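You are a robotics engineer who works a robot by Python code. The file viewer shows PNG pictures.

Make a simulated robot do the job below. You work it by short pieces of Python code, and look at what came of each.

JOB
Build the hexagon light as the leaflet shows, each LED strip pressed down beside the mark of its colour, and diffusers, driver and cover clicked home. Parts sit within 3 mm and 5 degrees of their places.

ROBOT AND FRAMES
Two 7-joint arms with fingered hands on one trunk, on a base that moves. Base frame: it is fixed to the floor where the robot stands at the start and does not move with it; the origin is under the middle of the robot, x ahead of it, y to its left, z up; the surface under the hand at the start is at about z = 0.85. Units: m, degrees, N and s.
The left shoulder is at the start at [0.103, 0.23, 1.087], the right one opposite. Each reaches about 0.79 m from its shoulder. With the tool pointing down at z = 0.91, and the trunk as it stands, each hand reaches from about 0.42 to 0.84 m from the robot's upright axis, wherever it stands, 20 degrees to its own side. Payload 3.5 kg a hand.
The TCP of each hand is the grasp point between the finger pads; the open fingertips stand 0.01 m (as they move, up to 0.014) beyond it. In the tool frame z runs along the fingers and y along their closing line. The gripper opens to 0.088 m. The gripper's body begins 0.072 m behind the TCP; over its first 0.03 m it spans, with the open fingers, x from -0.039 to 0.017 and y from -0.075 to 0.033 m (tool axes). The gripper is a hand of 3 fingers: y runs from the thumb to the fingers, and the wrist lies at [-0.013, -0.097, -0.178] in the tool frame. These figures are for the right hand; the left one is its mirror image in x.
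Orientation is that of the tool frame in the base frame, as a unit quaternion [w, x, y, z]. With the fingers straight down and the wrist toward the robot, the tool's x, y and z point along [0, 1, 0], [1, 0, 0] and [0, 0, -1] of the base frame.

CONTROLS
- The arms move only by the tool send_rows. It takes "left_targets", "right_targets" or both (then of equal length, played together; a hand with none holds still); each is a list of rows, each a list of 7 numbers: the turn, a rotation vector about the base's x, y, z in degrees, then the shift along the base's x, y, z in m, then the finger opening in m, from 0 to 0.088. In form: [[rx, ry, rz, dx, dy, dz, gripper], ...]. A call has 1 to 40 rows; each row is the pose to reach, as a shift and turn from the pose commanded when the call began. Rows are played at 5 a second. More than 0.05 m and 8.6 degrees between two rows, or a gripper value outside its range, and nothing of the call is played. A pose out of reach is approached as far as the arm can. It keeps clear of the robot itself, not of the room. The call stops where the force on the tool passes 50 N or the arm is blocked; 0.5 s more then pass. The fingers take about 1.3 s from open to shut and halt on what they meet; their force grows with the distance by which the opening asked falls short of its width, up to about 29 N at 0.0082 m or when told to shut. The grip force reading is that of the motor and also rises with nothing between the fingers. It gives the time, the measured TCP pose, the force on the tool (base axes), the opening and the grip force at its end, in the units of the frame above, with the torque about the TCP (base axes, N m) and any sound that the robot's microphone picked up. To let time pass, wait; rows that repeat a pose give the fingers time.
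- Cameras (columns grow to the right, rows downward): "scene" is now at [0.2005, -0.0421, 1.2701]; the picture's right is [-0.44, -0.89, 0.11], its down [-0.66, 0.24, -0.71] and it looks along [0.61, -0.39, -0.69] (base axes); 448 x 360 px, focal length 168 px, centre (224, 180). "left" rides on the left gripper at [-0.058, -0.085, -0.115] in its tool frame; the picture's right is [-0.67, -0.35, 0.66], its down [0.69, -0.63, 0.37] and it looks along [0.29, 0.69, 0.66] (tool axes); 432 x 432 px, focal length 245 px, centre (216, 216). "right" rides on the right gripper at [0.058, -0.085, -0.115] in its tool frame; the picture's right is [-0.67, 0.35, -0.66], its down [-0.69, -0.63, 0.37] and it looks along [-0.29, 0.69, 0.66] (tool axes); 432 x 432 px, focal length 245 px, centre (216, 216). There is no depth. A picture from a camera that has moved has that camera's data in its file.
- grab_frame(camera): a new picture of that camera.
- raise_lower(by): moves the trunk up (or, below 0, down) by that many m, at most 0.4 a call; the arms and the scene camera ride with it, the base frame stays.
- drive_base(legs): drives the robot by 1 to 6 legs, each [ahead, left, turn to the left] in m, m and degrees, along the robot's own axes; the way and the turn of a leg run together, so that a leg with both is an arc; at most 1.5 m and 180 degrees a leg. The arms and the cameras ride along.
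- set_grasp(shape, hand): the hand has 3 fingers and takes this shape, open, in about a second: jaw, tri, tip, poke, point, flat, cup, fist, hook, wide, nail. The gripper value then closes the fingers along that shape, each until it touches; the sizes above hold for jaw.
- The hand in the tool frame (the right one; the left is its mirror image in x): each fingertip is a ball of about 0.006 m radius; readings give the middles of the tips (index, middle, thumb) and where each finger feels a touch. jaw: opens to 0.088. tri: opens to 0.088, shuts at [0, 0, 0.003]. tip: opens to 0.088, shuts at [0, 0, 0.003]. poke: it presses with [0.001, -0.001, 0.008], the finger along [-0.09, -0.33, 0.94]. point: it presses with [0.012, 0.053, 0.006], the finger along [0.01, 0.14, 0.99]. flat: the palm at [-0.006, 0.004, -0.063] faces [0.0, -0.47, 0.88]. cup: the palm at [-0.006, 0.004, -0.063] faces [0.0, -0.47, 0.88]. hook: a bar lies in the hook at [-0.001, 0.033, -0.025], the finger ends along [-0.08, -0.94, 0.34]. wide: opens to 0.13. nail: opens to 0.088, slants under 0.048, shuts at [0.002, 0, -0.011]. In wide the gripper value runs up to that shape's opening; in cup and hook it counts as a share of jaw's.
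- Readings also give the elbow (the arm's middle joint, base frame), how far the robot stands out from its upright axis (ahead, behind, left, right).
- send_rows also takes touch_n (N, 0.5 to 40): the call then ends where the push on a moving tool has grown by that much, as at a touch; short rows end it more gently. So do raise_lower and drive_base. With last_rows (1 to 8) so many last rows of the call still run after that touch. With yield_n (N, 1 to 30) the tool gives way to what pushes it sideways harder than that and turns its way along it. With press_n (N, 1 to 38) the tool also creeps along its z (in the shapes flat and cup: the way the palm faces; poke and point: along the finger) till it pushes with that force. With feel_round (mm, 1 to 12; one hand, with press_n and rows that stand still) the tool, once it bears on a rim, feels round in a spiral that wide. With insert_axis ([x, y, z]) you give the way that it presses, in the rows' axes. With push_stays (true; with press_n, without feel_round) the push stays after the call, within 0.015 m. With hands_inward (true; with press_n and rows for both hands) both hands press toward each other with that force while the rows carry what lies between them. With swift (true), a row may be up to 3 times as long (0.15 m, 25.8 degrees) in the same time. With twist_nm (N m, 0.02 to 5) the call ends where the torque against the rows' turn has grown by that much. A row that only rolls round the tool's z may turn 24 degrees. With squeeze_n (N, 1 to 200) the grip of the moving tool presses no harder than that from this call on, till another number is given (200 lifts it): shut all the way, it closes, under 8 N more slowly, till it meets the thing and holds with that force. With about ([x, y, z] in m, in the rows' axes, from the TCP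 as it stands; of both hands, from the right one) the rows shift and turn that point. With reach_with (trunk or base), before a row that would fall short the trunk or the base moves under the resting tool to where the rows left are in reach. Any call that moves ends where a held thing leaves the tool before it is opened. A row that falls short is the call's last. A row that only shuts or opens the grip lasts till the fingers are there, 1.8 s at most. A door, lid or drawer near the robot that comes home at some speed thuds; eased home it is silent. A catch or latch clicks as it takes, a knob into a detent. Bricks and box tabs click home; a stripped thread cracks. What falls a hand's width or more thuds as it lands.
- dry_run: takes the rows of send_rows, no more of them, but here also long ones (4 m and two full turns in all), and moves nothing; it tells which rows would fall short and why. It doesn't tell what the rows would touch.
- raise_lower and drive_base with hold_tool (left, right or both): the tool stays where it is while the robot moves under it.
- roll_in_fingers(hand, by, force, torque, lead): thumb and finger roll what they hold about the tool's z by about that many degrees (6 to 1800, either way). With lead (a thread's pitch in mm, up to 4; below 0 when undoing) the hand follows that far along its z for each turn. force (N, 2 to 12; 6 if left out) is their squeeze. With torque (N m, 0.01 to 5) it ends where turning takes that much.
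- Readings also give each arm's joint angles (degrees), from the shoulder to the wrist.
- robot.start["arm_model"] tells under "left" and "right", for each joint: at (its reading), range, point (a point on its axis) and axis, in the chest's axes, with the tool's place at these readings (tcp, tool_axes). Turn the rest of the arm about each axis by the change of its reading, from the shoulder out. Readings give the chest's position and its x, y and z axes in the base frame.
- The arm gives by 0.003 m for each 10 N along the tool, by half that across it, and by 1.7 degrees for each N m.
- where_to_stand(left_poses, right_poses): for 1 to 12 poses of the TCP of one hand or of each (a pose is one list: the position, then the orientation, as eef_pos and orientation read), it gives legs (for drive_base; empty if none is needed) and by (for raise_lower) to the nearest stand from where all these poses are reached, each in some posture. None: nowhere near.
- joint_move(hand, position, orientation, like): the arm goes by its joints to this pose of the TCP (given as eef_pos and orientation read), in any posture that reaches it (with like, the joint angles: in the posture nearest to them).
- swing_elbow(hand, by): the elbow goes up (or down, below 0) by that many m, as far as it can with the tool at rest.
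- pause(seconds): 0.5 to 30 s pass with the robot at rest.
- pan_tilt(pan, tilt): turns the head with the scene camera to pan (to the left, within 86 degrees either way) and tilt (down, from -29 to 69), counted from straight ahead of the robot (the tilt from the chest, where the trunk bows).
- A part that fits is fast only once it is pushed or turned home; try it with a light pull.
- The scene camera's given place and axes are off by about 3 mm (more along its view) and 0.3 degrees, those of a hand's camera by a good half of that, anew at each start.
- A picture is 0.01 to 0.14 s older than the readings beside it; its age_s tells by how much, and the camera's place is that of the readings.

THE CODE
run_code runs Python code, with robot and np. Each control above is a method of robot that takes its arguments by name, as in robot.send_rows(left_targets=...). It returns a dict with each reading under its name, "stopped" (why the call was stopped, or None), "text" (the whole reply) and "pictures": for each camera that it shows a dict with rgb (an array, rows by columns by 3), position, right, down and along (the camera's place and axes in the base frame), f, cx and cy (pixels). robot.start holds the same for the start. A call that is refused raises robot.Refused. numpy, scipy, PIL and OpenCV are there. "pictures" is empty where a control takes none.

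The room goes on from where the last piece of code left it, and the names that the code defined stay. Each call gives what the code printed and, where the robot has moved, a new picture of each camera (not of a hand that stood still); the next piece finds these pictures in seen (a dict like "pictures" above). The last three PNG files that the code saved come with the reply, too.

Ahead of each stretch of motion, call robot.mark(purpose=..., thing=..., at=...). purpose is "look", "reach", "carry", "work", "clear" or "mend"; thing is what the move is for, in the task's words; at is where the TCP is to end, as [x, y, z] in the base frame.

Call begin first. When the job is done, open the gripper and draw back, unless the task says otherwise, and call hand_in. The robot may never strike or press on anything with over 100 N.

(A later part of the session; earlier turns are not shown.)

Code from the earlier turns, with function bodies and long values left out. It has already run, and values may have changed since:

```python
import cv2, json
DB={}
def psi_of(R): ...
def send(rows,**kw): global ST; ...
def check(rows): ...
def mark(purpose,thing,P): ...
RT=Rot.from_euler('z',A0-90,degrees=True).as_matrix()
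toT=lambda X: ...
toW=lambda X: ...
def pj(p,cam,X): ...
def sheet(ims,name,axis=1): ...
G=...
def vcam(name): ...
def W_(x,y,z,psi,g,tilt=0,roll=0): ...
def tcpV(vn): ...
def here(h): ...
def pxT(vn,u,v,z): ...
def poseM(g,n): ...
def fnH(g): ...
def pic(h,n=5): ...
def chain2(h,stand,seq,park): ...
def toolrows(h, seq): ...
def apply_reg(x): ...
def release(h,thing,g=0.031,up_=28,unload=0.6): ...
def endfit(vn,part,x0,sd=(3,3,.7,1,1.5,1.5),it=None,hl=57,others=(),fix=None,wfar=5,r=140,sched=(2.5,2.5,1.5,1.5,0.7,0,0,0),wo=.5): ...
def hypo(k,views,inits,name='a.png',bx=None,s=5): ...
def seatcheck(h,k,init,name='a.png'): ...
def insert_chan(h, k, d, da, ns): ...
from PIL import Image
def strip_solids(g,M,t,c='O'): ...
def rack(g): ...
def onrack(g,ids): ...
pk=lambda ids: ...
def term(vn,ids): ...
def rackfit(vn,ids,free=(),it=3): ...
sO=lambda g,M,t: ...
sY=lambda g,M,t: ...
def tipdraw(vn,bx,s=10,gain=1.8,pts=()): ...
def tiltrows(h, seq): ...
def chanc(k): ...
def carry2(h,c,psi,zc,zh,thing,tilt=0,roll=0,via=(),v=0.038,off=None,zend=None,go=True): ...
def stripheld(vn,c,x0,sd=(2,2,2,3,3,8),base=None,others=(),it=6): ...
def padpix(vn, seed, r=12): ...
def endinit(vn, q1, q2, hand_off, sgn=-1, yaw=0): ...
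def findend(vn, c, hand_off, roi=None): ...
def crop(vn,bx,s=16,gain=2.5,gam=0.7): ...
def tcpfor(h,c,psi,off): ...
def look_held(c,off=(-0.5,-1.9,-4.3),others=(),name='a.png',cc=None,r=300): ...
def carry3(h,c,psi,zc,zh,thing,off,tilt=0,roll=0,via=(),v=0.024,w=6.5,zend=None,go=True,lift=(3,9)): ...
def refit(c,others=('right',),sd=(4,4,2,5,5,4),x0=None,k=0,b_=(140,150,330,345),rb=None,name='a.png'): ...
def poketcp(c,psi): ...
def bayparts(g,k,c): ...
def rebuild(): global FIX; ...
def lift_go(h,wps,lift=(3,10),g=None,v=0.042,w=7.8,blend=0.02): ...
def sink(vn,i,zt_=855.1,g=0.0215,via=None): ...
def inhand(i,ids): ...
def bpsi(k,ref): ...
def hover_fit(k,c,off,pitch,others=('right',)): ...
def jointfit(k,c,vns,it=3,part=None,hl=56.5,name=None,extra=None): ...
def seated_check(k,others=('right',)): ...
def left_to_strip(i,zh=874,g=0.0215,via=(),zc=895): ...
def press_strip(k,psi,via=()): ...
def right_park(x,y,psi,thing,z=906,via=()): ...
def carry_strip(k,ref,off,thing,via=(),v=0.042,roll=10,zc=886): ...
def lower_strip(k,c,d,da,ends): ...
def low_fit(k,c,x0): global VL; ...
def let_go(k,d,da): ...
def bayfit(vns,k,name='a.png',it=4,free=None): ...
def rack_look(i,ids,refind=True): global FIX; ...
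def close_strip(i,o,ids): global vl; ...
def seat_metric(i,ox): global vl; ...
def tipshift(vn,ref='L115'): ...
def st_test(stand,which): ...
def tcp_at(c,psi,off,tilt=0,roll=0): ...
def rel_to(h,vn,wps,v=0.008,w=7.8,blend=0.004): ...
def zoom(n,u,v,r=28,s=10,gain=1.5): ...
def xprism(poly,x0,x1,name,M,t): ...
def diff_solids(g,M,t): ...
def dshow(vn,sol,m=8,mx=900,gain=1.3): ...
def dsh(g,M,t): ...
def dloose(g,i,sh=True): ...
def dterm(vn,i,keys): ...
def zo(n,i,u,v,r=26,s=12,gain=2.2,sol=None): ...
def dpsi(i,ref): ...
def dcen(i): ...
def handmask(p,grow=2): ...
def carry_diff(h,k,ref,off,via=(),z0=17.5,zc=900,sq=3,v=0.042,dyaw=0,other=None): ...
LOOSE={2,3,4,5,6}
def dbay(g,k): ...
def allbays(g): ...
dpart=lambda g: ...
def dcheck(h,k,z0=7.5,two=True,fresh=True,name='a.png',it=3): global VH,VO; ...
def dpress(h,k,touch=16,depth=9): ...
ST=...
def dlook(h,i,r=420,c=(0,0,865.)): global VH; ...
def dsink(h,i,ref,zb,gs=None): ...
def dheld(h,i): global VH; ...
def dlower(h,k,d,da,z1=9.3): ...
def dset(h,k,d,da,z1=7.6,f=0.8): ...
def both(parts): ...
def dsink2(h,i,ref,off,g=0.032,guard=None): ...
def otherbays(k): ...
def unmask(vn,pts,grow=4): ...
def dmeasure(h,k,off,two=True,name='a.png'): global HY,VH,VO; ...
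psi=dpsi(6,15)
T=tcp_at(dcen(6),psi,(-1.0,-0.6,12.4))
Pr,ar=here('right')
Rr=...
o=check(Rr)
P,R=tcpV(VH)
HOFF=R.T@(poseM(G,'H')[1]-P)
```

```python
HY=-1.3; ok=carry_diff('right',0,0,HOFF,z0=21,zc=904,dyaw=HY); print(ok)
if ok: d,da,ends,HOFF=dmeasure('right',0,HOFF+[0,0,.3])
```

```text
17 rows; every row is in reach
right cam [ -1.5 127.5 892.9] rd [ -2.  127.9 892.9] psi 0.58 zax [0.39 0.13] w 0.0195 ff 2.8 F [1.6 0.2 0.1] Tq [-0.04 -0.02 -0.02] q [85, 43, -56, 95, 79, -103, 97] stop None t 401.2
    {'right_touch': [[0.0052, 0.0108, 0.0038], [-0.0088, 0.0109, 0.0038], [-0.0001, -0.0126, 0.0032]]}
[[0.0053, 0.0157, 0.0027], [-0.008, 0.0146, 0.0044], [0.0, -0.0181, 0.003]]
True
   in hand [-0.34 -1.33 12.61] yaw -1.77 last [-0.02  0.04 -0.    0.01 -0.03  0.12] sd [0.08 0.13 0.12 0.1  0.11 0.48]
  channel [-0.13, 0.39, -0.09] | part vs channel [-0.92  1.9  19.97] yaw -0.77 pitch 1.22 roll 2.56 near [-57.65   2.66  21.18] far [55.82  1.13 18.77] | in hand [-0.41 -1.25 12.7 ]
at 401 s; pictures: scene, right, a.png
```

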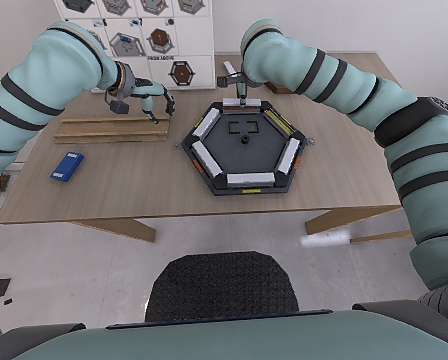

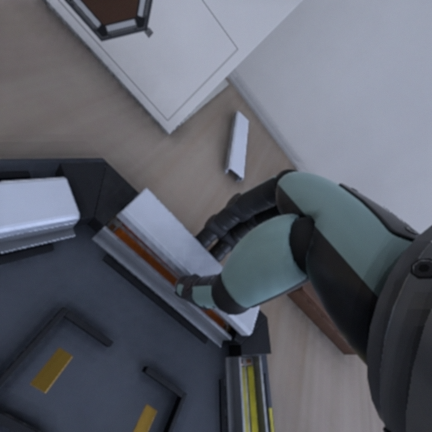

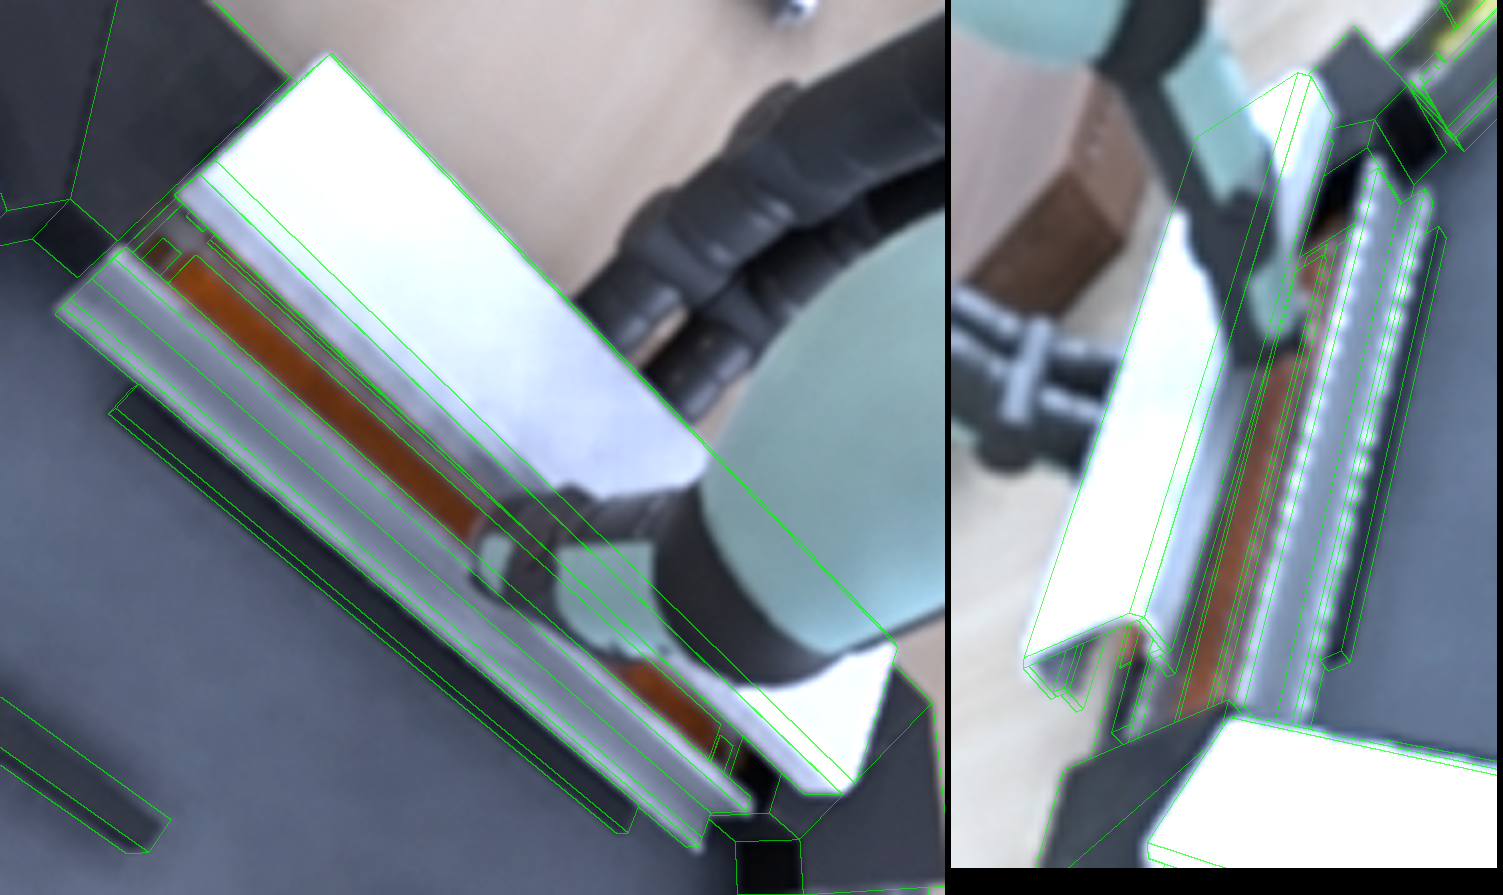

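```python
dlower('right',0,d,da,z1=10.0); d,da,ends,HOFF=dmeasure('right',0,HOFF)
```

```text
shift 0.98 -1.90 -9.97 yaw 0.77
right cam [ -1.2 125.4 883.5] rd [ -2.2 125.7 883.4] psi 1.44 zax [0.42 0.12] w 0.0195 ff 2.7 F [-0.1  0.7  0.3] Tq [-0.02  0.01  0.02] q [83, 43, -56, 96, 78, -102, 96] stop None t 402.5
    {'right_touch': [[0.005, 0.0106, 0.0027], [-0.0082, 0.0114, 0.0042], [-0.0001, -0.0128, 0.0031]]}
   in hand [-0.39 -1.39 12.75] yaw -1.96 last [-0.01 -0.05  0.02  0.02  0.    0.11] sd [0.08 0.11 0.09 0.1  0.1  0.43]
  channel [-0.52, 0.06, -0.23] | part vs channel [ 0.29 -0.25 10.92] yaw 0.10 pitch 0.78 roll 2.07 near [-56.45  -0.35  11.69] far [57.04 -0.16 10.15] | in hand [-0.38 -1.39 12.7 ]
at 402 s; pictures: scene, right, a.png
```

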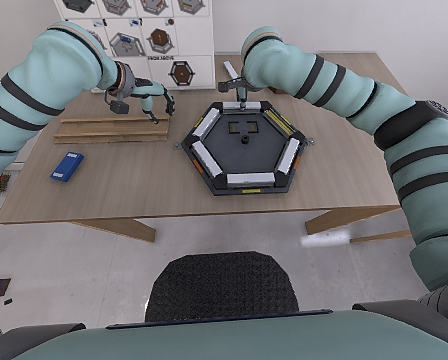

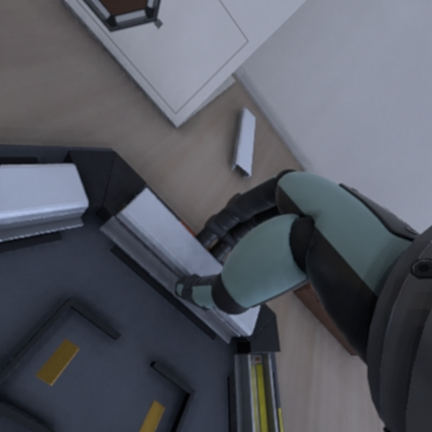

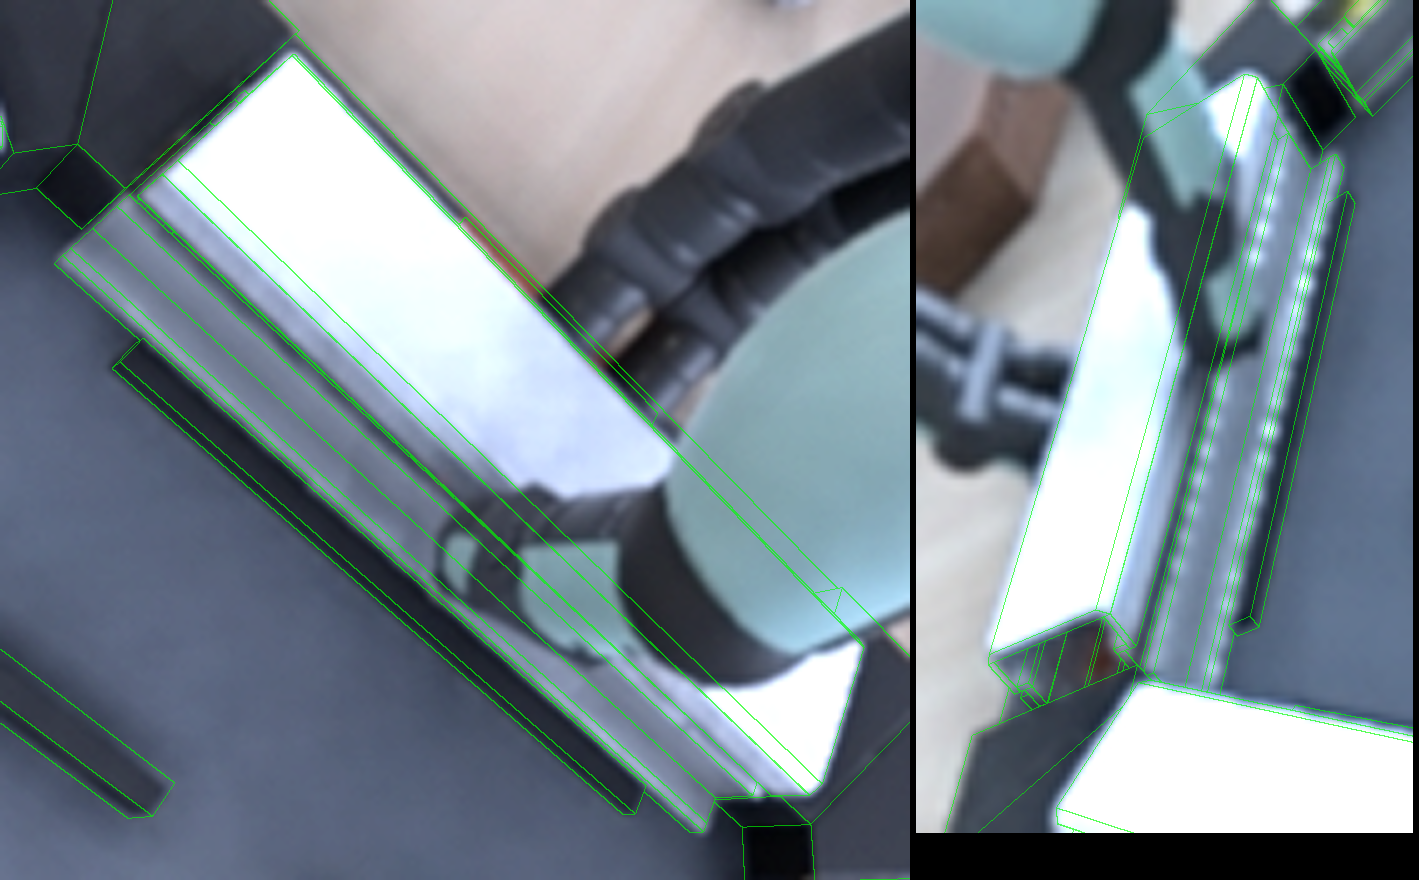

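```python
dset('right',0,d,da,z1=7.8)
```

```text
right cam [ -1.4 126.  881. ] rd [ -2.5 125.3 880.9] psi 1.44 zax [0.42 0.11] w 0.0303 ff 0.0 F [-0.7  0.   0.3] Tq [0. 0. 0.] q [83, 43, -56, 96, 77, -101, 96] stop None t 404.3
e0x=-0.50(0.10) e0y=-0.19(0.08) e0z=8.61(0.07) e0a=-0.35(0.08) e0p=-0.46(0.08) e0r=1.20(0.23) b0x=-0.44(0.10) b0y=0.43(0.06) b0a=0.06(0.05)
rms ['R226 3.0', 'R226 2.2', 'L227 4.8', 'L227 3.2'] last step 0.19
at 404 s; pictures: scene, right, a.png
```

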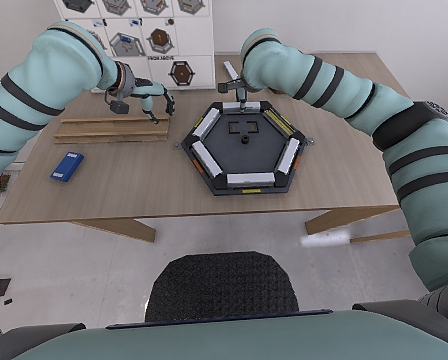

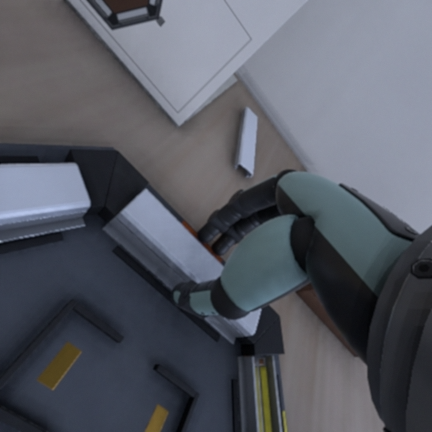

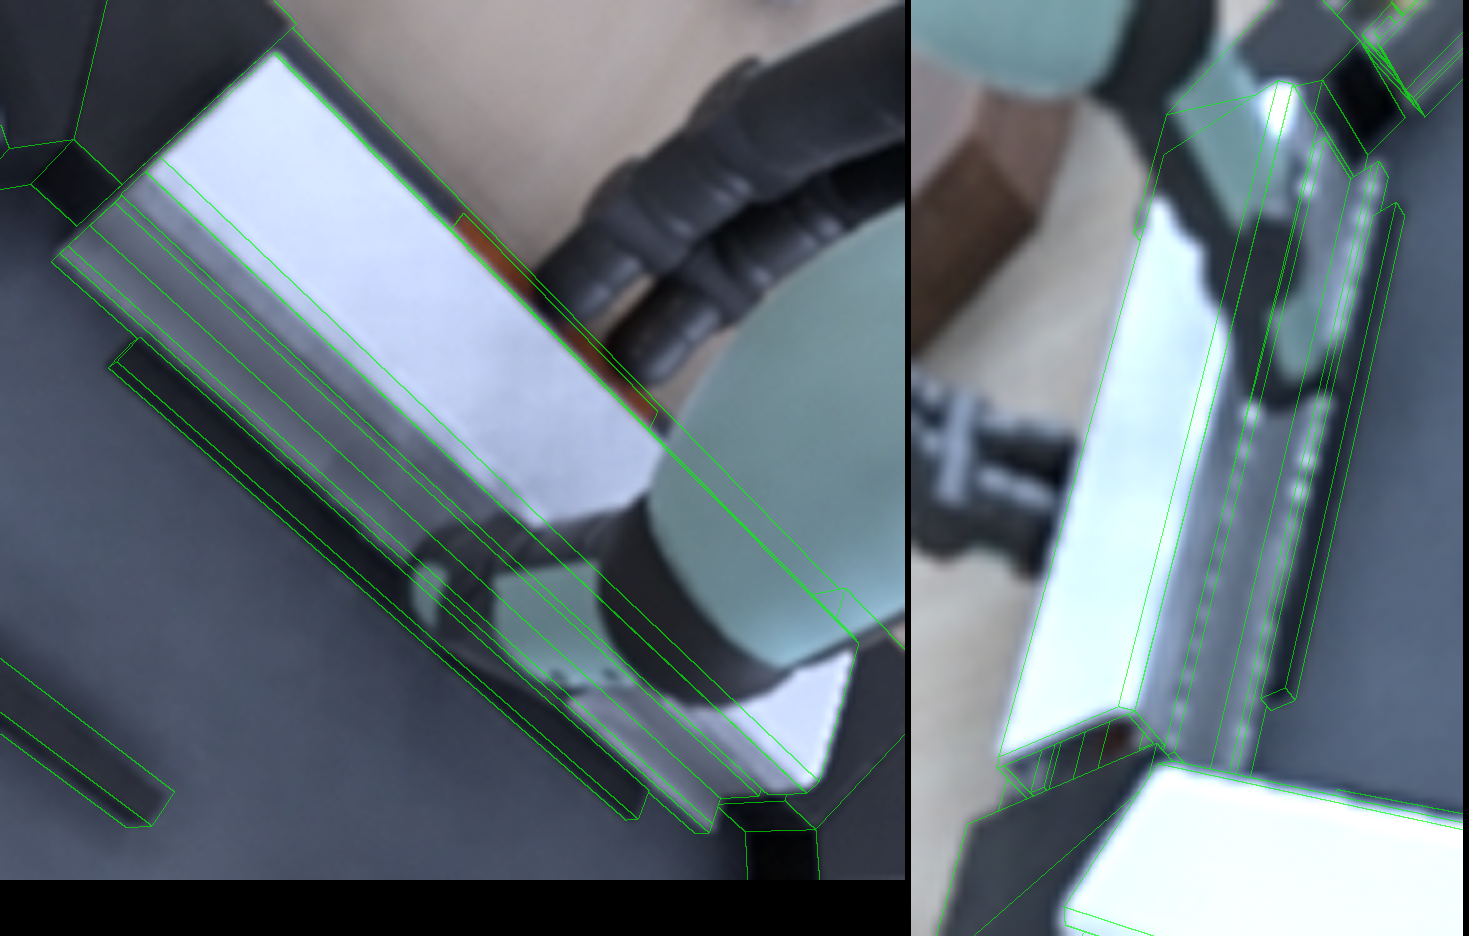

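```python
dpress('right',0,depth=9.5); G['e0z']=6.9; dcheck('right',0)
```

```text
up 14.1 shift [-0.8 -0.9]
right cam [ -0.9 124.6 893.8] rd [ -1.1 124.6 893.3] psi 1.41 zax [0.42 0.1 ] w 0.0002 ff 8.2 F [ 0.  -0.5 -1.5] Tq [0.01 0.04 0.  ] q [84, 43, -56, 96, 79, -102, 96] stop None t 406.8
right cam [ -2.1 122.8 889.5] rd [ -2.5 125.  889.5] psi 1.40 zax [0.33 0.25] w 0.0002 ff 8.6 F [ 0.9 -1.6 14.1] Tq [-0.09 -0.04  0.03] q [84, 43, -56, 96, 78, -102, 96] stop None t 408.7
    {'right_touch': [None, None, [-0.0001, -0.0045, 0.0077]], 'heard': 'snap'}
e0x=-0.06(0.09) e0y=-0.13(0.10) e0z=7.05(0.09) e0a=-0.36(0.07) e0p=-0.64(0.08) e0r=1.21(0.32) b0x=-0.53(0.09) b0y=0.52(0.06) b0a=0.04(0.05)
rms ['R228 3.4', 'R228 2.3', 'L229 5.9', 'L229 3.3'] last step 0.13
at 409 s; pictures: scene, right, a.png
```

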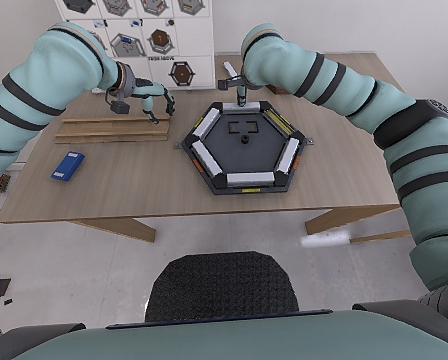

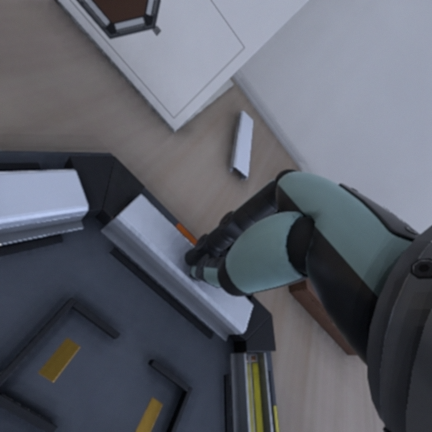

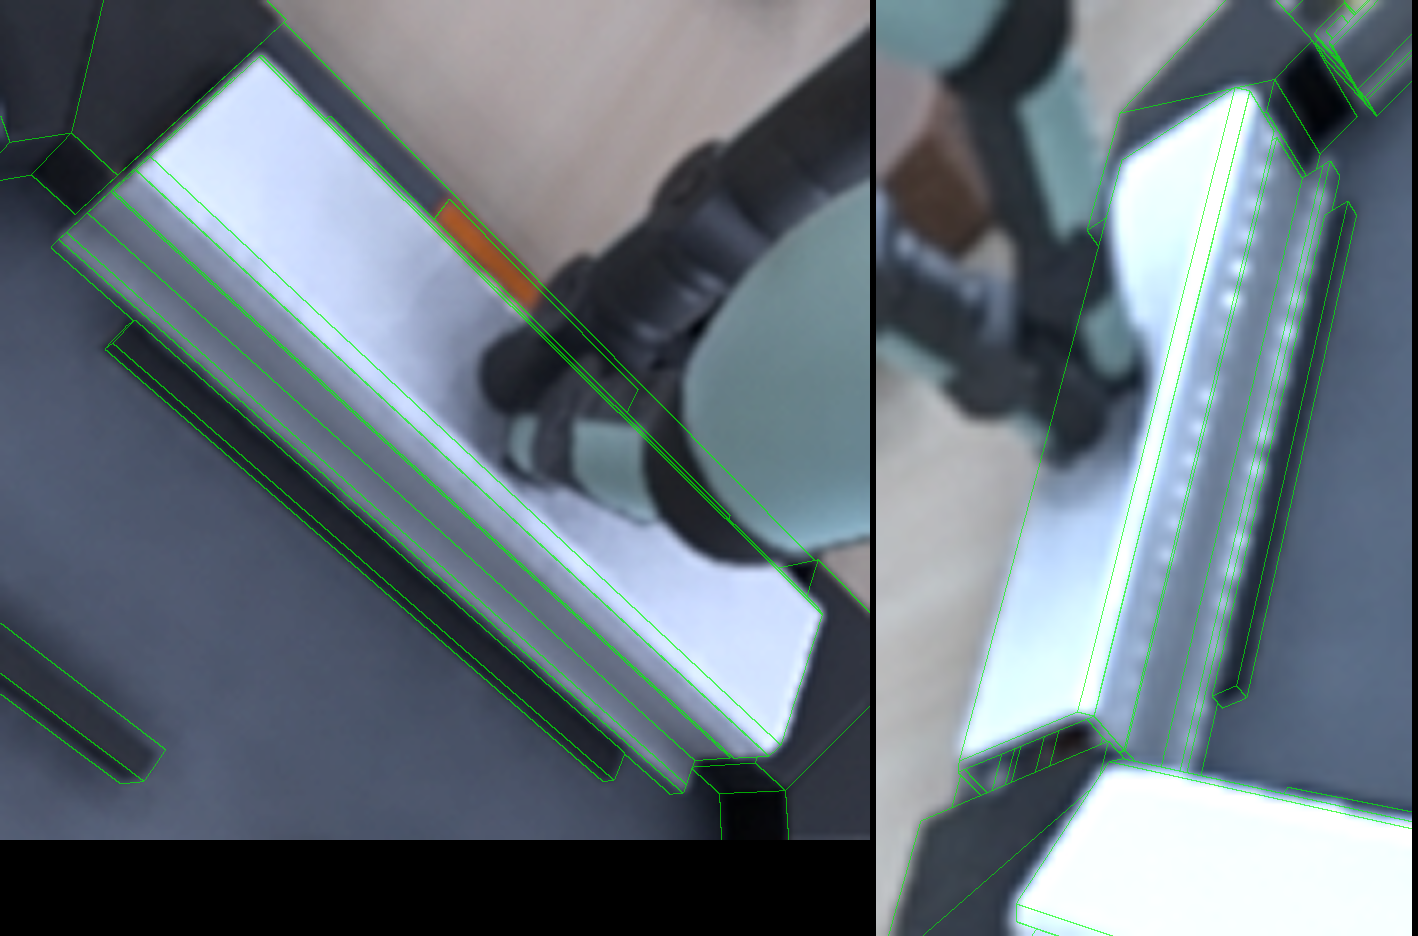

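```python
def t3(s):
    print(s)
    print('   d3>1R',chain2('right',s,[(0,.124,.91,1),(0,.25,.91,60),(-.016,.331,.9,108),(-.016,.331,.86,108),(-.016,.331,.9,108),(.107,.062,.9,120),(.107,.062,.875,120)],(-.25,.02,.905,-75)))
    print('   drv  ',chain2('left',s,[(-.25,.02,.905,-75),(-.475,-.06,.9,-103),(-.475,-.06,.86,-103),(-.475,-.06,.905,-103),(-.25,0,.915,-50),(0,.05,.915,0),(0,.05,.875,0)],(.25,.1,.905,75)))
    print('   cov  ',chain2('right',s,[(.25,.1,.92,75),(.19,.31,.93,60),(.19,.31,.89,60),(.19,.31,.95,60),(0,0,.95,60),(0,0,.9,60)],(-.3,0,.905,-60)))
for s in [(-.08,-.40,0),(-.08,-.38,0),(-.05,-.39,0),(-.11,-.39,0),(-.05,-.37,0)]: t3(s)
```

```text
(-0.08, -0.4, 0)
   d3>1R row 3, 4, 5, 6 |the arm is stretched|0.043|24.0|another posture of the arm reaches the last pose
   drv   ok
   cov   ok
(-0.08, -0.38, 0)
   d3>1R row 3, 4, 5, 6 |the arm is stretched|0.033|18.0|another posture of the arm reaches the last pose
   drv   row 5, 6 |joint 3, 4 at its end|0.019|4.0|another posture of the arm reaches the last pose
   cov   ok
(-0.05, -0.39, 0)
   d3>1R row 3, 4, 5, 6 |the arm is stretched|0.04|22.0|another posture of the arm reaches the last pose
   drv   ok
   cov   ok
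(-0.11, -0.39, 0)
   d3>1R row 3, 4, 5, 6 |the arm is stretched|0.037|21.0|another posture of the arm reaches the last pose
   drv   ok
   cov   ok
(-0.05, -0.37, 0)
   d3>1R row 3, 4, 5, 6 |the arm is stretched|0.029|17.0|another posture of the arm reaches the last pose
   drv   row 5, 6, 7 |joint 3, 4 at its end|0.022|5.0|another posture of the arm reaches the last pose
   cov   ok
at 409 s; pictures: scene
```

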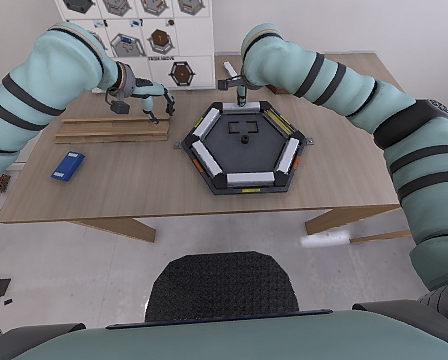

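```python
for s in [(-.08,-.40,20),(-.05,-.41,25),(-.08,-.38,15),(-.05,-.43,30),(-.11,-.40,20)]: t3(s)
vs=pic('scene')
for nm,u,v,z in [('left foot',150,238,0),('left foot2',152,228,0),('right foot',301,227,0),('right foot2',299,220,0),('base front z0.3',225,253,300),('base front z.2',225,253,200),('base L',150,295,300),('base R',297,295,300)]: print(nm,pxT(vs,u,v,z).round())
Image.fromarray(cv2.resize(np.asarray(DB[vs]['rgb']).astype(np.uint8),None,fx=4,fy=4,interpolation=cv2.INTER_CUBIC)).save('a.png')
```

```text
(-0.08, -0.4, 20)
   d3>1R row 4, 5 |the arm is stretched|0.031|1.0|another posture of the arm reaches the last pose
   drv   ok
   cov   row 5, 6 |joint 4 at its end|0.019|0.0|the last pose is in reach with the trunk moved by 0.05 m
(-0.05, -0.41, 25)
   d3>1R ok
   drv   ok
   cov   row 5, 6 |joint 4 at its end|0.021|0.0|the last pose is in reach with the trunk moved by 0.05 m
(-0.08, -0.38, 15)
   d3>1R row 4, 6, 7 |the arm is stretched|0.031|0.0|another posture of the arm reaches the last pose
   drv   ok
   cov   row 5, 6 |joint 4 at its end|0.053|0.0|the last pose is in reach with the trunk moved by 0.05 m
(-0.05, -0.43, 30)
   d3>1R row 3, 4, 5 |the arm is stretched|0.004|1.0|another posture of the arm reaches the last pose
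   drv   ok
   cov   row 5, 6 |joint 4 at its end|0.021|0.0|the last pose is in reach with the trunk moved by 0.05 m
(-0.11, -0.4, 20)
   d3>1R row 4, 5 |the arm is stretched|0.021|1.0|another posture of the arm reaches the last pose
   drv   ok
   cov   row 5, 6 |joint 4 at its end|0.021|0.0|the last pose is in reach with the trunk moved by 0.05 m
left foot [-580. -136.    0.]
left foot2 [-575.  -68.    0.]
right foot [ 505. -115.    0.]
right foot2 [503. -64.   0.]
base front z0.3 [ -64. -271.  300.]
base front z.2 [ -62. -268.  200.]
base L [-424. -433.  300.]
base R [ 266. -471.  300.]
at 409 s; pictures: scene, a.png
```

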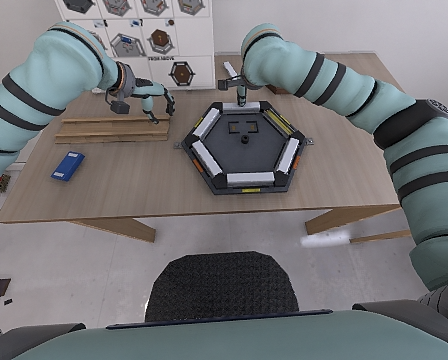

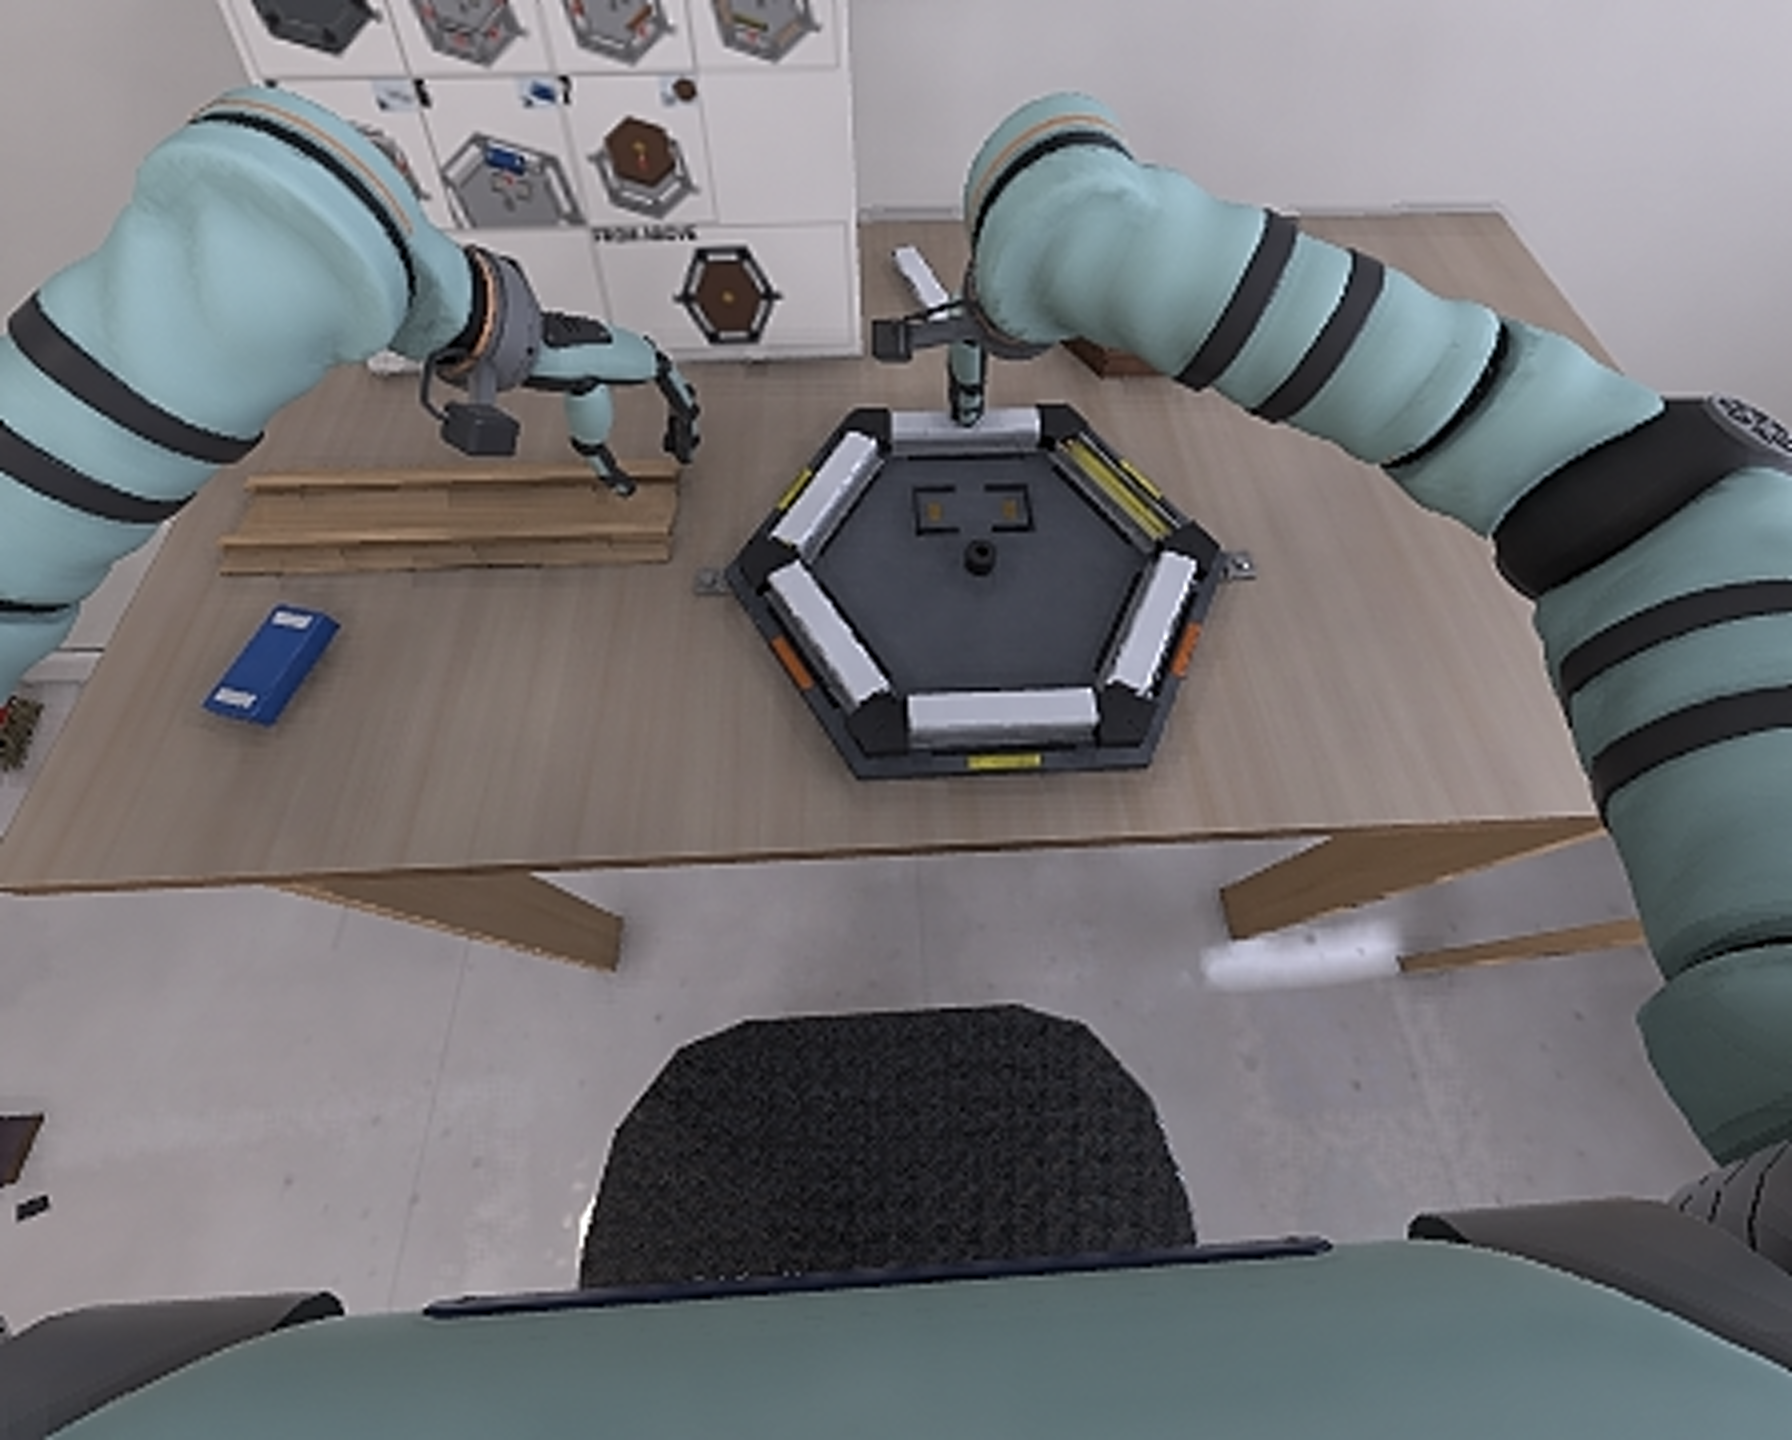

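```python
gx,gy=np.meshgrid(np.arange(-300,301,5.),np.arange(-250,301,5.)); outs=[]
used={}
for z in (780,830,880):
    free=np.zeros(gx.shape,int); dark=np.zeros(gx.shape,int)
    for n,p in DB.items():
        if n[0] not in 'LR' or 'st' not in p: continue
        s=p['st']; x_,y_,h_=s['robot x, y, heading']
        if abs(h_+23.8)>1: continue
        c=toT(np.array([x_,y_,0])); X=np.c_[gx.ravel()+c[0],gy.ravel()+c[1],np.full(gx.size,z)]; cam=vcam(n)
        L=(X-cam[0])@cam[1]; ok=L[:,2]>30; u=p['cx']+p['f']*L[:,0]/np.maximum(L[:,2],1); v=p['cy']+p['f']*L[:,1]/np.maximum(L[:,2],1)
        ok&=(u>1)&(u<430)&(v>1)&(v<430)
        # the ray must not pass through the table top first
        t=(G['zt']-cam[0][2])/(z-cam[0][2]); hit=cam[0][:2]+(X[:,:2]-cam[0][:2])*t
        if z<G['zt']: ok&=~(hit[:,1]>-205)
        if not ok.any(): continue
        g_=np.asarray(p['rgb'],float)[v[ok].astype(int),u[ok].astype(int)]; br=g_.mean(1); sat=g_.max(1)-g_.min(1)
        f_=np.zeros(gx.size,bool); f_[ok]=(br>70)&(sat<28); free+=f_.reshape(gx.shape)
        d_=np.zeros(gx.size,bool); d_[ok]=br<22; dark+=d_.reshape(gx.shape)
        if d_.sum()>50: used[n]=int(d_.sum())
    im=np.zeros(gx.shape+(3,),np.uint8); im[free>0]=(200,200,200); im[(free==0)&(dark>0)]=(200,40,40)
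    im=cv2.resize(im[::-1],None,fx=5,fy=5,interpolation=cv2.INTER_NEAREST)
    for k in range(-300,301,100): cv2.line(im,(k+302,0),(k+302,555),(0,160,0),1); cv2.line(im,(0,302-k),(605,302-k),(0,160,0),1)
    outs.append(im)
sheet(outs,'a.png'); print(sorted(used.items(),key=lambda t:-t[1])[:14])
top=[n for n,_ in sorted(used.items(),key=lambda t:-t[1])]
pick=[n for n in top if n[0]=='L'][:30:10]+[n for n in top if n[0]=='R'][:2]
sheet([np.clip(np.asarray(DB[n]['rgb'],float)*1.6,0,255).astype(np.uint8) for n in pick[:4]],'b.png'); print(pick)
```

```text
[('L30', 314), ('L32', 292), ('L38', 291), ('R109', 110), ('R120', 108), ('R118', 107), ('R122', 105), ('R49', 94), ('L173', 83), ('R133', 70), ('R129', 69), ('R131', 69), ('L174', 55)]
['L30', 'R109', 'R120']
at 409 s; pictures: a.png, b.png
```

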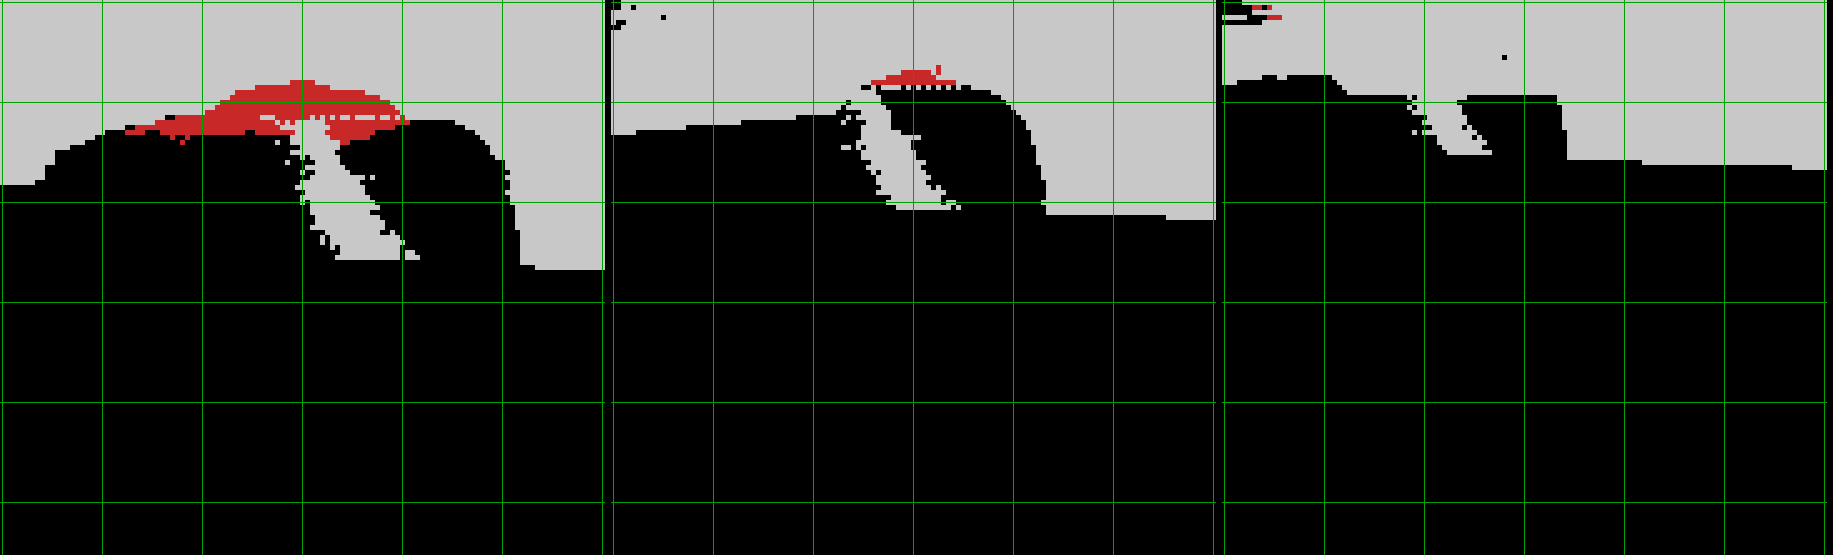

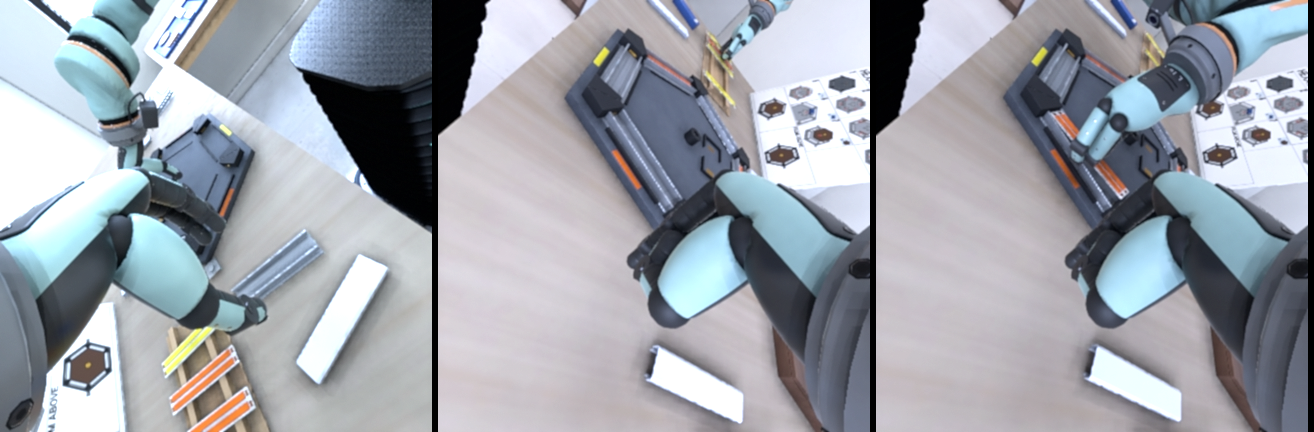

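```python
def rpos(n): x_,y_,h_=DB[n]['st']['robot x, y, heading']; return toT(np.array([x_,y_,0]))*[1,1,0]
out=[(146,321),(147,305),(154,282),(170,262),(187,255),(254,251),(272,256),(288,277),(296,295),(299,310)]
im=cv2.resize(np.clip(np.asarray(DB['L30']['rgb'],float)*1.7,0,255).astype(np.uint8)[:240,232:],None,fx=5,fy=5,interpolation=cv2.INTER_CUBIC)
for z,col in ((700,(255,0,0)),(750,(0,255,0)),(800,(0,0,255)),(850,(255,255,0))):
    X=np.array([pxT(vs,u,v,z) for u,v in out])-rpos(vs); print(z,X[:,:2].round().tolist())
    q=pj(DB['L30'],vcam('L30'),X+rpos('L30'))[0]; cv2.polylines(im,[np.round((q-[232,0])*5).astype(np.int32)],False,col,1)
Image.fromarray(im).save('a.png'); print(DB['L30']['st']['chest position'],DB[vs]['st']['chest position'],DB['L30']['st']['trunk travel left (down, up)'],DB[vs]['st']['trunk travel left (down, up)'])
Image.fromarray(cv2.resize(np.clip(np.asarray(DB['S0' if 'S0' in DB else vs]['rgb'],float)*1.3,0,255).astype(np.uint8),None,fx=3,fy=3,interpolation=cv2.INTER_CUBIC)).save('b.png')
```

```text
700 [[-200.0, 59.0], [-202.0, 92.0], [-190.0, 144.0], [-150.0, 192.0], [-102.0, 208.0], [98.0, 209.0], [150.0, 192.0], [186.0, 136.0], [198.0, 93.0], [198.0, 60.0]]
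750 [[-181.0, 70.0], [-183.0, 101.0], [-173.0, 148.0], [-136.0, 191.0], [-92.0, 206.0], [89.0, 207.0], [136.0, 192.0], [169.0, 141.0], [180.0, 102.0], [180.0, 71.0]]
800 [[-163.0, 82.0], [-165.0, 110.0], [-155.0, 152.0], [-123.0, 191.0], [-83.0, 204.0], [81.0, 205.0], [123.0, 191.0], [152.0, 146.0], [162.0, 110.0], [162.0, 83.0]]
850 [[-144.0, 94.0], [-146.0, 118.0], [-138.0, 156.0], [-109.0, 191.0], [-73.0, 202.0], [72.0, 203.0], [109.0, 191.0], [135.0, 150.0], [144.0, 119.0], [144.0, 95.0]]
[0.0419, 0.009, 1.0666] [0.0837, 0.0253, 1.0677] [-0.15, 0.304] [-0.151, 0.304]
at 409 s; pictures: a.png, b.png
```

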